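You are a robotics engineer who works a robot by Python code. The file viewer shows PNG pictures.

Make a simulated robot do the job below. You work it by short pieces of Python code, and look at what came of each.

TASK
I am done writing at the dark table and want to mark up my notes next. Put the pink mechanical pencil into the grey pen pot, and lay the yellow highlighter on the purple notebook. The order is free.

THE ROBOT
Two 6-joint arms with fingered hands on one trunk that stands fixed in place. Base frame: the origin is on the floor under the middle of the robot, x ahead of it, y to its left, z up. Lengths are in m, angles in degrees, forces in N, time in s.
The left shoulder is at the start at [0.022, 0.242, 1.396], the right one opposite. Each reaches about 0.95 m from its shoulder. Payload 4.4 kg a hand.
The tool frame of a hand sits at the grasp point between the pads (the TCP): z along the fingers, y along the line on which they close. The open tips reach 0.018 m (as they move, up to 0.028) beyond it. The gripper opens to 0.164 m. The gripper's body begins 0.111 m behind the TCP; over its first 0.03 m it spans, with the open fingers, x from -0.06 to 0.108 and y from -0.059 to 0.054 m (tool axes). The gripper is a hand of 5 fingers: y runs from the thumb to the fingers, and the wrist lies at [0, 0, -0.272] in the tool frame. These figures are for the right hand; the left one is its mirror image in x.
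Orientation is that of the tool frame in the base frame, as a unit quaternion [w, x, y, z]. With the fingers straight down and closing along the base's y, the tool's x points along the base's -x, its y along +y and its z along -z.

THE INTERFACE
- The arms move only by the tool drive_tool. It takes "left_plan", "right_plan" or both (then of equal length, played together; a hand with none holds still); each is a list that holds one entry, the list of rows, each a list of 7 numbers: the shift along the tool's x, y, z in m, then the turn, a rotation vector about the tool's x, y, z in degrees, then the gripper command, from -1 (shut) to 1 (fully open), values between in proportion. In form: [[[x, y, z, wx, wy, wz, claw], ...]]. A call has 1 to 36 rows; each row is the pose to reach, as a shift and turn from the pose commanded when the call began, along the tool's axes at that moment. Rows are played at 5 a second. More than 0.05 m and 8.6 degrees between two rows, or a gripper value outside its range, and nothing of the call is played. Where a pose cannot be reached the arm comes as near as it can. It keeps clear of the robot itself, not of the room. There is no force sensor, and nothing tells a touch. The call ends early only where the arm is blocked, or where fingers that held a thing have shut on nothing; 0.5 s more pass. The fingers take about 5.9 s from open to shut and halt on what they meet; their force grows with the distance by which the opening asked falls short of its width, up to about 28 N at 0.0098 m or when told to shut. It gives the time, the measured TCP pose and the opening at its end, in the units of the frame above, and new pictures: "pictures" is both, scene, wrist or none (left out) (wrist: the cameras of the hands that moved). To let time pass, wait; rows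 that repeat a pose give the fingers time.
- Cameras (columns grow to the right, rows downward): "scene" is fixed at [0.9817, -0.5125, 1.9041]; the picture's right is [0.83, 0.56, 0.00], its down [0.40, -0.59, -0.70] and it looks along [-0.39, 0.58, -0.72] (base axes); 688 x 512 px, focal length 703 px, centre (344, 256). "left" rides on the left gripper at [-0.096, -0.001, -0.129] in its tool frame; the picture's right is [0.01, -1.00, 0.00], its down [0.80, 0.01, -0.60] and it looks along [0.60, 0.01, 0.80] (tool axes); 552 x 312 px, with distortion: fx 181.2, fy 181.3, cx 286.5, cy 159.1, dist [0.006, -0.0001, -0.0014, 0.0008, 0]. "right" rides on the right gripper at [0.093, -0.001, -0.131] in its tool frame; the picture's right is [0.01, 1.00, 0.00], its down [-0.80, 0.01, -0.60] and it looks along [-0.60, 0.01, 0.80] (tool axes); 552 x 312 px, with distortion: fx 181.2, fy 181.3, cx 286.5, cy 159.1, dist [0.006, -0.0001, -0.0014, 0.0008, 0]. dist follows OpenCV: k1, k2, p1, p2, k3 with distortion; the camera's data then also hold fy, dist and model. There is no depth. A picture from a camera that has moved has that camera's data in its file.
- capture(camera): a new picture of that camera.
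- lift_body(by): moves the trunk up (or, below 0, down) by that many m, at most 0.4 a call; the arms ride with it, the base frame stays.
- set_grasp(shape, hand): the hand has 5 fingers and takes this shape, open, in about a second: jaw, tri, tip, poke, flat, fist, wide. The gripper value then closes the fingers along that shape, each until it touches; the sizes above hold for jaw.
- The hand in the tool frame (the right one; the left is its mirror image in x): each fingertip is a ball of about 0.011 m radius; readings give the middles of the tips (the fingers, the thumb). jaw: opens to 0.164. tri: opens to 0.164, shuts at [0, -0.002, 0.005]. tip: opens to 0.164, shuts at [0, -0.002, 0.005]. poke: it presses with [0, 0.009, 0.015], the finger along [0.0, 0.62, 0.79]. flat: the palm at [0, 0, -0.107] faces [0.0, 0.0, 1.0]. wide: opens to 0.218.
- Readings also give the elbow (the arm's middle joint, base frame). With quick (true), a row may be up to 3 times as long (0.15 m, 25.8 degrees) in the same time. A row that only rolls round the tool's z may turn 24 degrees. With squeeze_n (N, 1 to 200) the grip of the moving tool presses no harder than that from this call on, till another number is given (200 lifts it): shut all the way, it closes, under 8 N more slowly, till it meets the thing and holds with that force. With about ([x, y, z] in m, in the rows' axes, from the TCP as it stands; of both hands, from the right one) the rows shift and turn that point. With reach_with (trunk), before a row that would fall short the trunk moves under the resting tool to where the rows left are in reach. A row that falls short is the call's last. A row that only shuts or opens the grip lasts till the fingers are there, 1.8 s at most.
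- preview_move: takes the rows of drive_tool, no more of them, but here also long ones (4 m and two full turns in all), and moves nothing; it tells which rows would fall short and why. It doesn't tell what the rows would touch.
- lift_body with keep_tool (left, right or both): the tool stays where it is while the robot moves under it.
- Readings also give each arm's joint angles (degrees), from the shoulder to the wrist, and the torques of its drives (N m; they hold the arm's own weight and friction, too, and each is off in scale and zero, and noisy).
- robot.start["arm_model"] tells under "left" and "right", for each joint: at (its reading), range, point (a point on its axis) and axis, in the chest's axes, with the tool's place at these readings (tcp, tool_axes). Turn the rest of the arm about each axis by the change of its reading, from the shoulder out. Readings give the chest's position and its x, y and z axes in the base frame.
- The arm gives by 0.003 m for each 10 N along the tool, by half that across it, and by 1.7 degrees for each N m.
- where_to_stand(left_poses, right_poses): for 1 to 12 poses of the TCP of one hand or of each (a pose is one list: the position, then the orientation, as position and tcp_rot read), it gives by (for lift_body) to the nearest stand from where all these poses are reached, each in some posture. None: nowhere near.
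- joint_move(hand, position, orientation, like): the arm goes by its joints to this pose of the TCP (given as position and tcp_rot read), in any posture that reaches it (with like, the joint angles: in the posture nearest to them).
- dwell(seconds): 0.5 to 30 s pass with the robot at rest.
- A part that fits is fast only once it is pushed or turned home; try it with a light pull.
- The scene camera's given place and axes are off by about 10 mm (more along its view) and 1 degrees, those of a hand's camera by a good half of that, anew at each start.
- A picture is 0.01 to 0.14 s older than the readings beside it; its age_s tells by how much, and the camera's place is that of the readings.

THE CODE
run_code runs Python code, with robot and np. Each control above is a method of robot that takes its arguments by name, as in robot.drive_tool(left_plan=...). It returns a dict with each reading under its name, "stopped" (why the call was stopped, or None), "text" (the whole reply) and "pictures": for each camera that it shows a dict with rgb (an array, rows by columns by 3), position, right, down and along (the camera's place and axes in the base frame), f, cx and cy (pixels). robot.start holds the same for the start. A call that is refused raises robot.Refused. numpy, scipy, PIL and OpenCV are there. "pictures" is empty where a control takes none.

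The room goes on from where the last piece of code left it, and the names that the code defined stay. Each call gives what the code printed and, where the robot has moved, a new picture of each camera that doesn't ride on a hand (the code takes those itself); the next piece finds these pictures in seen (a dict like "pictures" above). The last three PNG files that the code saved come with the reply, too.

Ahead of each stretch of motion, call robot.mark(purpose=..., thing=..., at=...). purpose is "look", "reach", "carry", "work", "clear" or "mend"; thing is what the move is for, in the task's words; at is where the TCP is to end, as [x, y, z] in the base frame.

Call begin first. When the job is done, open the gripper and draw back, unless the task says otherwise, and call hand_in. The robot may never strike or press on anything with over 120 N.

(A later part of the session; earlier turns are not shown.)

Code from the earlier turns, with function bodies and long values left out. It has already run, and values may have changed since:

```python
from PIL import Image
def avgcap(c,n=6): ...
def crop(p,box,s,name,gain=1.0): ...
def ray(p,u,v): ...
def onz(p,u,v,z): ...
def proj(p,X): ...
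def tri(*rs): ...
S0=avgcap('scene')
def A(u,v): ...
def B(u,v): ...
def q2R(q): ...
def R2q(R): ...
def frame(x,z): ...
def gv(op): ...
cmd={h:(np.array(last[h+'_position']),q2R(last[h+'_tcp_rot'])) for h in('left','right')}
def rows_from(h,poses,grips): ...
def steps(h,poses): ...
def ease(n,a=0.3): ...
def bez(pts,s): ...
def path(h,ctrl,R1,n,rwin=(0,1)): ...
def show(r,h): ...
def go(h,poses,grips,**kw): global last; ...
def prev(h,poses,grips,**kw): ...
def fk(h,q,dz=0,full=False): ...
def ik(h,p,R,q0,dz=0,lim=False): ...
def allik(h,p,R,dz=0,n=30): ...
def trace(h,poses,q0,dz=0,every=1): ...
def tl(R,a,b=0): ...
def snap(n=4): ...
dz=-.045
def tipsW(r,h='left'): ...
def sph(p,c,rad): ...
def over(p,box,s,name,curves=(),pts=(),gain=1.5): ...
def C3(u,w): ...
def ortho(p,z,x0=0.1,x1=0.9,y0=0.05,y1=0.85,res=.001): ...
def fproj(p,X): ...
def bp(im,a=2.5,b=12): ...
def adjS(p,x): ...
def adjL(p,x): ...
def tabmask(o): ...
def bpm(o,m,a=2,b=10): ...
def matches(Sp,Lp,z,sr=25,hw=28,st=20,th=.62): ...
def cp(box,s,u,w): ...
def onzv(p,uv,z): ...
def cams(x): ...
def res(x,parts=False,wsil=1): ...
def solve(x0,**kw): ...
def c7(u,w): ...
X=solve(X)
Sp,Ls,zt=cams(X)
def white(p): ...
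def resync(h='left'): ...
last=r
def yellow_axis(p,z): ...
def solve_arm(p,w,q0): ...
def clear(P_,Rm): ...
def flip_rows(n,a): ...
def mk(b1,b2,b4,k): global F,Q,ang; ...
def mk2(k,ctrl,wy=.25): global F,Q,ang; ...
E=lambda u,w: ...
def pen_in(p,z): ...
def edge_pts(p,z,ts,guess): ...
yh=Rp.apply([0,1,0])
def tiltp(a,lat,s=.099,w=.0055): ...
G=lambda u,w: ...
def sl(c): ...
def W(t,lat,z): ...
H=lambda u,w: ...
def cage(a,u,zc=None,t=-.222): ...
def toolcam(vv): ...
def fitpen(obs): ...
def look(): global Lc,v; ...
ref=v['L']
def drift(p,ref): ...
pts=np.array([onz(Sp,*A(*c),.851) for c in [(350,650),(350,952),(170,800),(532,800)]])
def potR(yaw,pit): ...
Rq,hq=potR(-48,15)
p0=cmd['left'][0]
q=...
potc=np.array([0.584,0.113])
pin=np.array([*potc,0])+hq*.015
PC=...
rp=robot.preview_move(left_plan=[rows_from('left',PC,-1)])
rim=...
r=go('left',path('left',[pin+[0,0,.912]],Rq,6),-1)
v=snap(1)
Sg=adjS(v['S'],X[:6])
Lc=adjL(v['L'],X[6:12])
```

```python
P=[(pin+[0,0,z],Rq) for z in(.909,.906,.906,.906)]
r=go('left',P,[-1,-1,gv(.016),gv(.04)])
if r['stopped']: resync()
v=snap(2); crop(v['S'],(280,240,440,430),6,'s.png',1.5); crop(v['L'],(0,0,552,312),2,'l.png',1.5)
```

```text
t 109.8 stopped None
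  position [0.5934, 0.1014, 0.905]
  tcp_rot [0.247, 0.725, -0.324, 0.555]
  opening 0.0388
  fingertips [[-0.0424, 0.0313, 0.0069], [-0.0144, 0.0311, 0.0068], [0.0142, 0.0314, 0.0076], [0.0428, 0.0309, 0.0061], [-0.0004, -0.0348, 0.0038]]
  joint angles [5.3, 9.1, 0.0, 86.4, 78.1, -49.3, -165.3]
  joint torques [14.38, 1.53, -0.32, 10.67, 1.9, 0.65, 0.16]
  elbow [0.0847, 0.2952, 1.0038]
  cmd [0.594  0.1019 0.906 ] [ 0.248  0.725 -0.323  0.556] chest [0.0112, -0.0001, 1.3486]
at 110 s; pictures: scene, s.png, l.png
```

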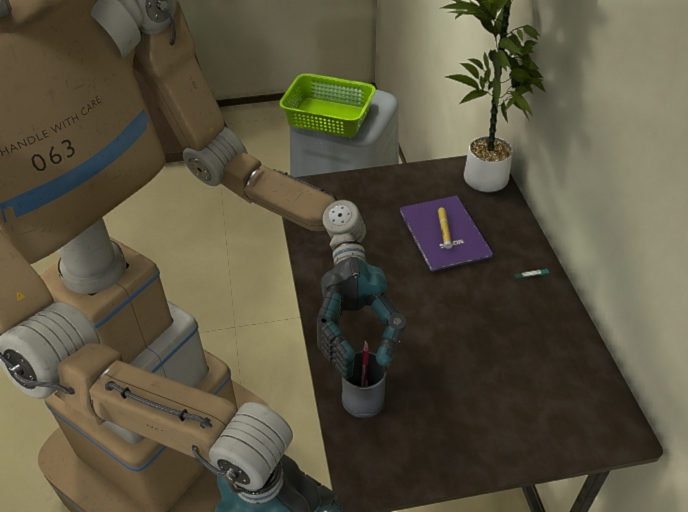

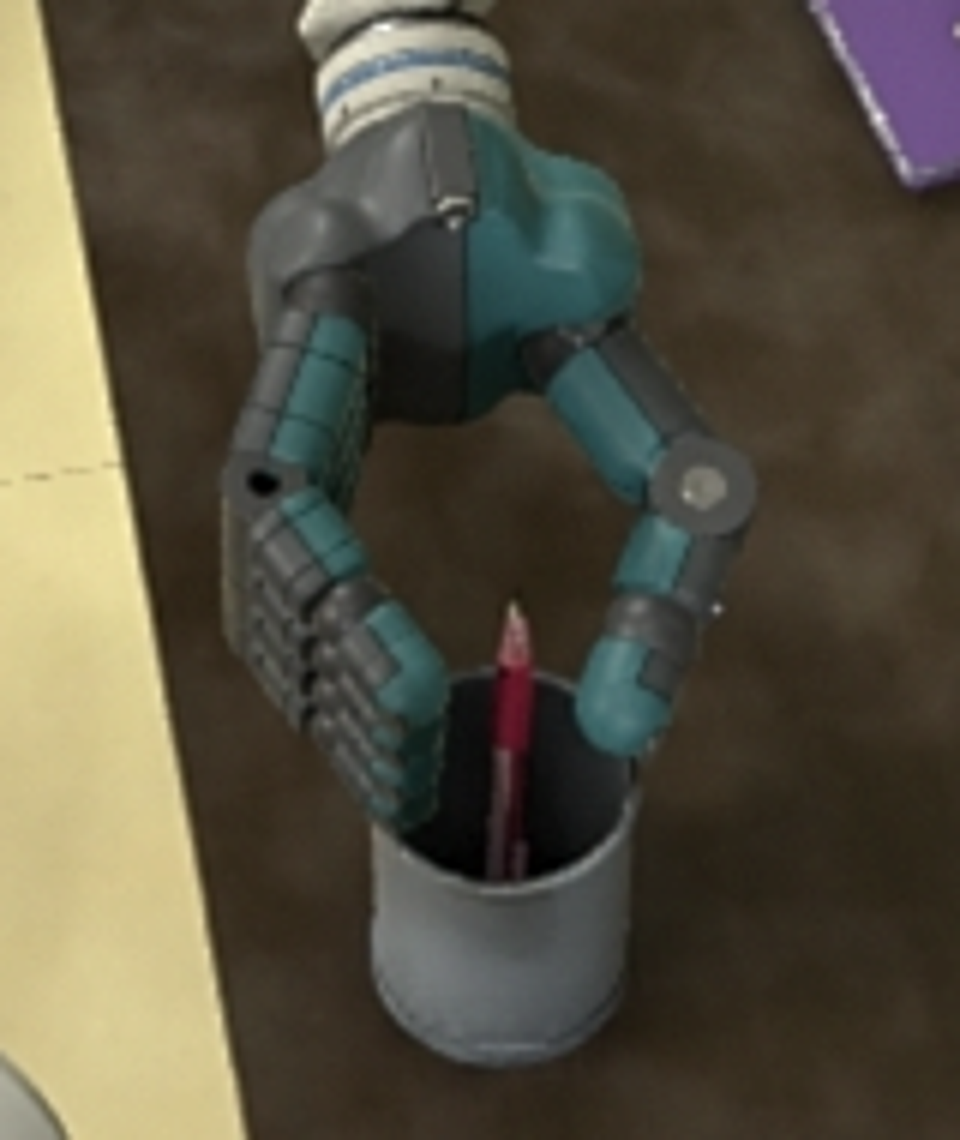

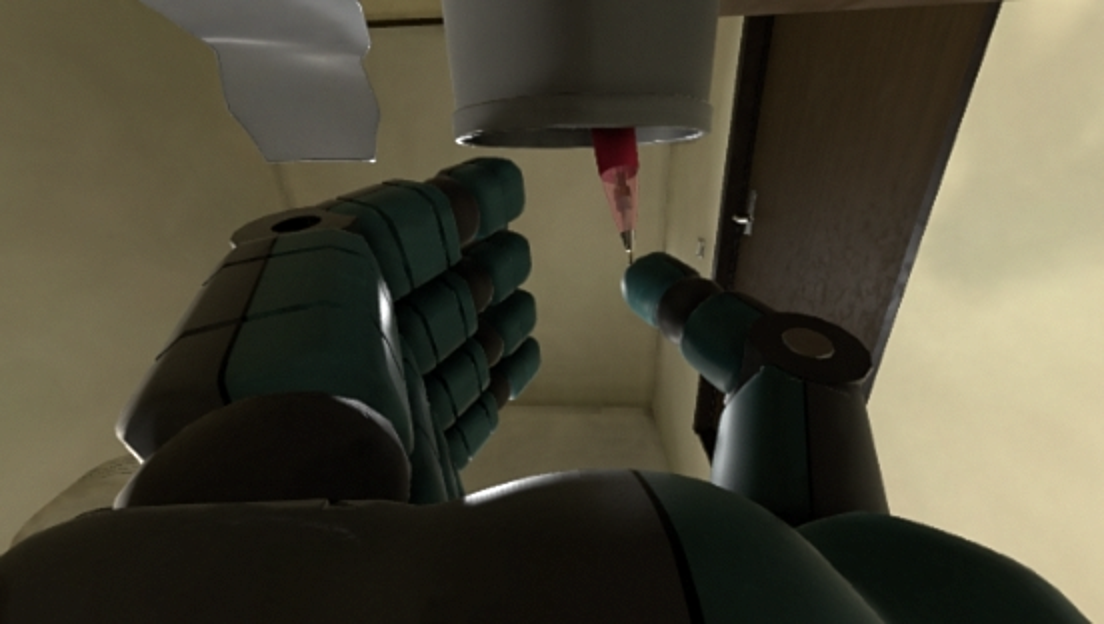

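```python
p0=cmd['left'][0]; pe=p0-hq*.15+[0,0,.125]
robot.mark(purpose='clear',thing='pink mechanical pencil',at=[float(x) for x in pe])
P=path('left',[p0+[0,0,.08],p0+[0,0,.115],pe],Rq,18)
rp=robot.preview_move(left_plan=[rows_from('left',P,1)]); print(rp['text'][:120])
if 'every row' in rp['text']:
    r=go('left',P,1,squeeze_n=200)
    Sf=avgcap('scene',3); crop(Sf,(270,130,590,440),4,'f.png',1.4)
    d=np.abs(Sf['rgb'].astype(int)-S0['rgb'].astype(int)).sum(2).clip(0,255).astype(np.uint8); Image.fromarray(d).resize((1032,768)).save('d.png')
```

```text
every row is in reach
left fingertips at the last pose, as now bent (base frame): [[0.467, 0.194, 0.987], [0.472, 0.189,
t 114.3 stopped None
  position [0.4934, 0.2141, 1.0291]
  tcp_rot [0.248, 0.725, -0.325, 0.554]
  opening 0.1638
  fingertips [[-0.0428, 0.0922, 0.0055], [-0.0142, 0.0928, 0.0062], [0.0146, 0.0927, 0.0057], [0.0427, 0.093, 0.006], [0.0002, -0.0967, 0.0029]]
  joint angles [-9.9, 37.7, 0.0, 115.3, 92.9, -43.4, -146.7]
  joint torques [8.31, 8.34, -0.14, 8.88, 1.46, 1.42, 0.3]
  elbow [-0.0136, 0.459, 1.0724]
  cmd [0.4937 0.2133 1.031 ] [ 0.248  0.725 -0.323  0.556] chest [0.0085, 0.0021, 1.3499]
at 114 s; pictures: scene, f.png, d.png
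```

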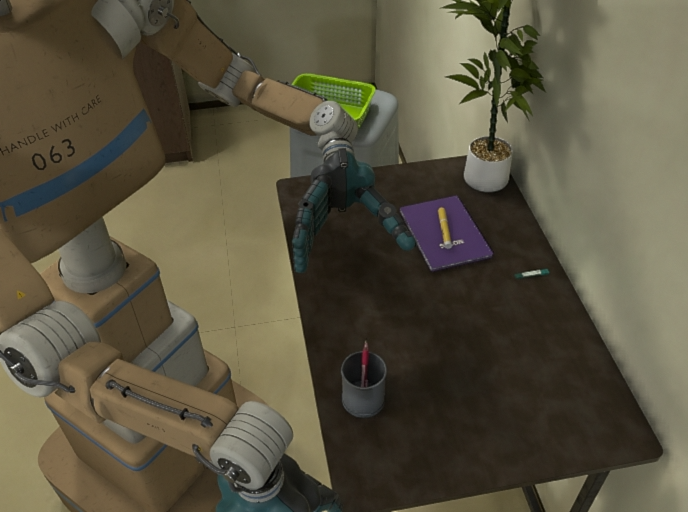

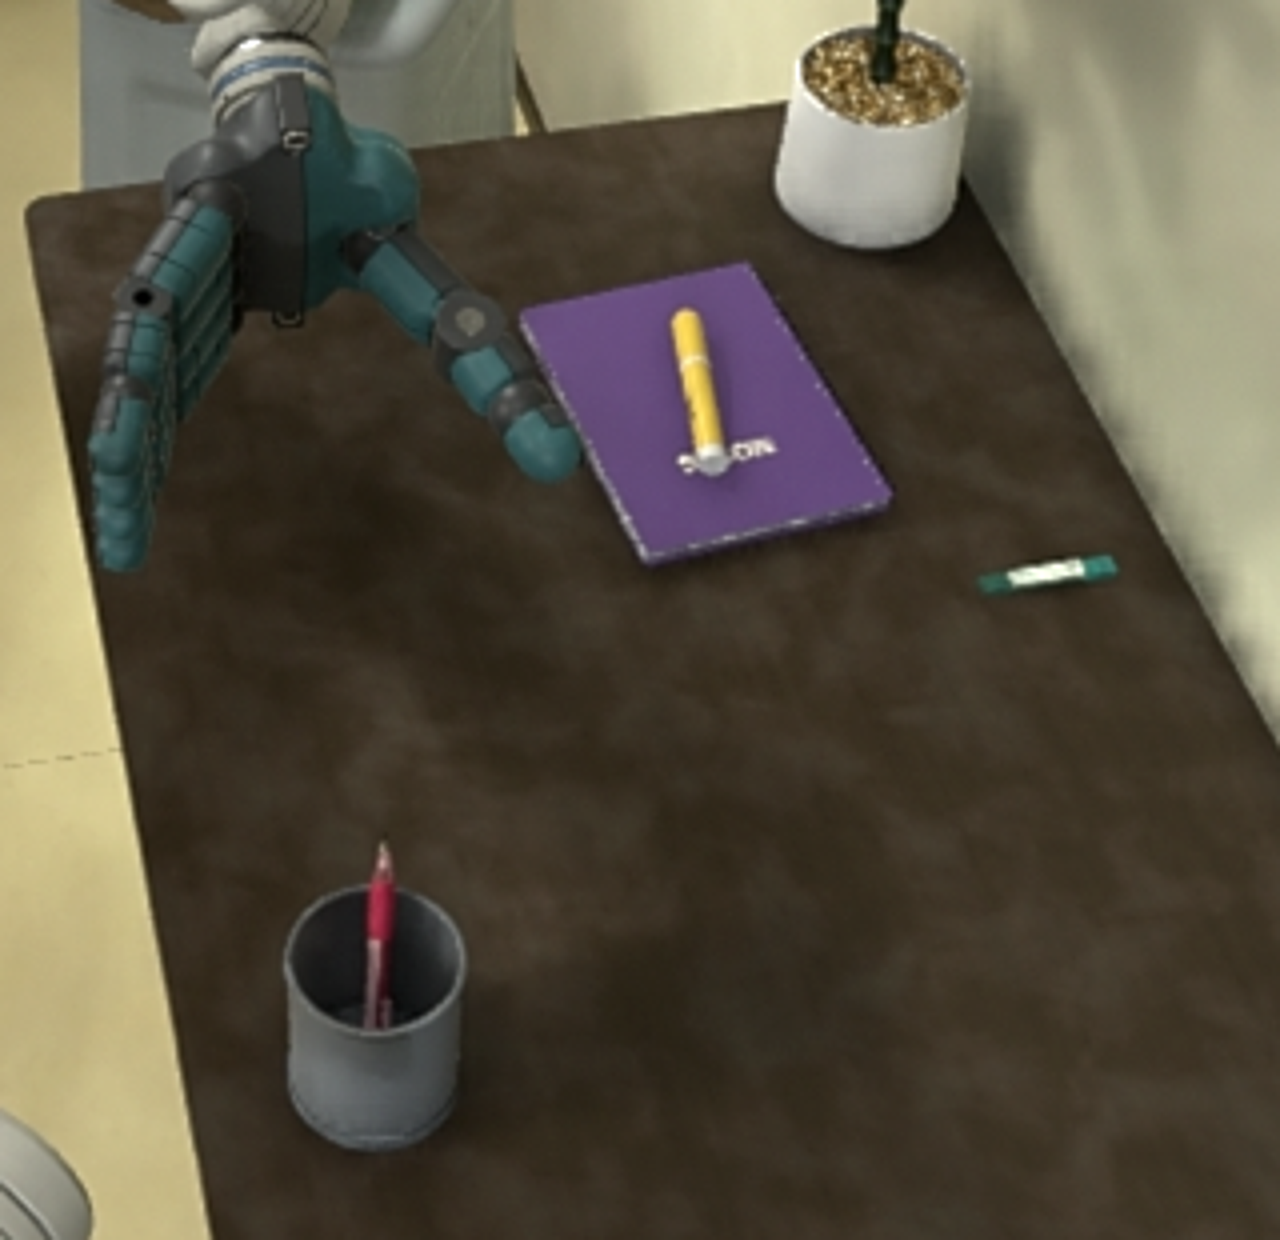

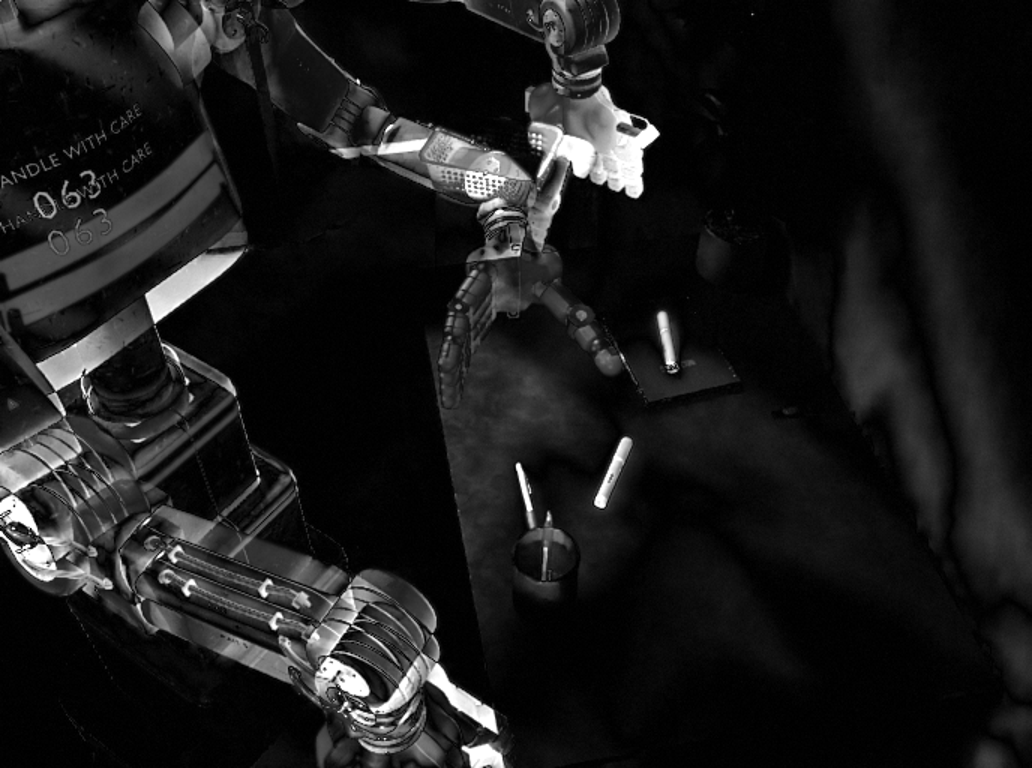

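Request:
hand_in()

```text
Handed in.
```

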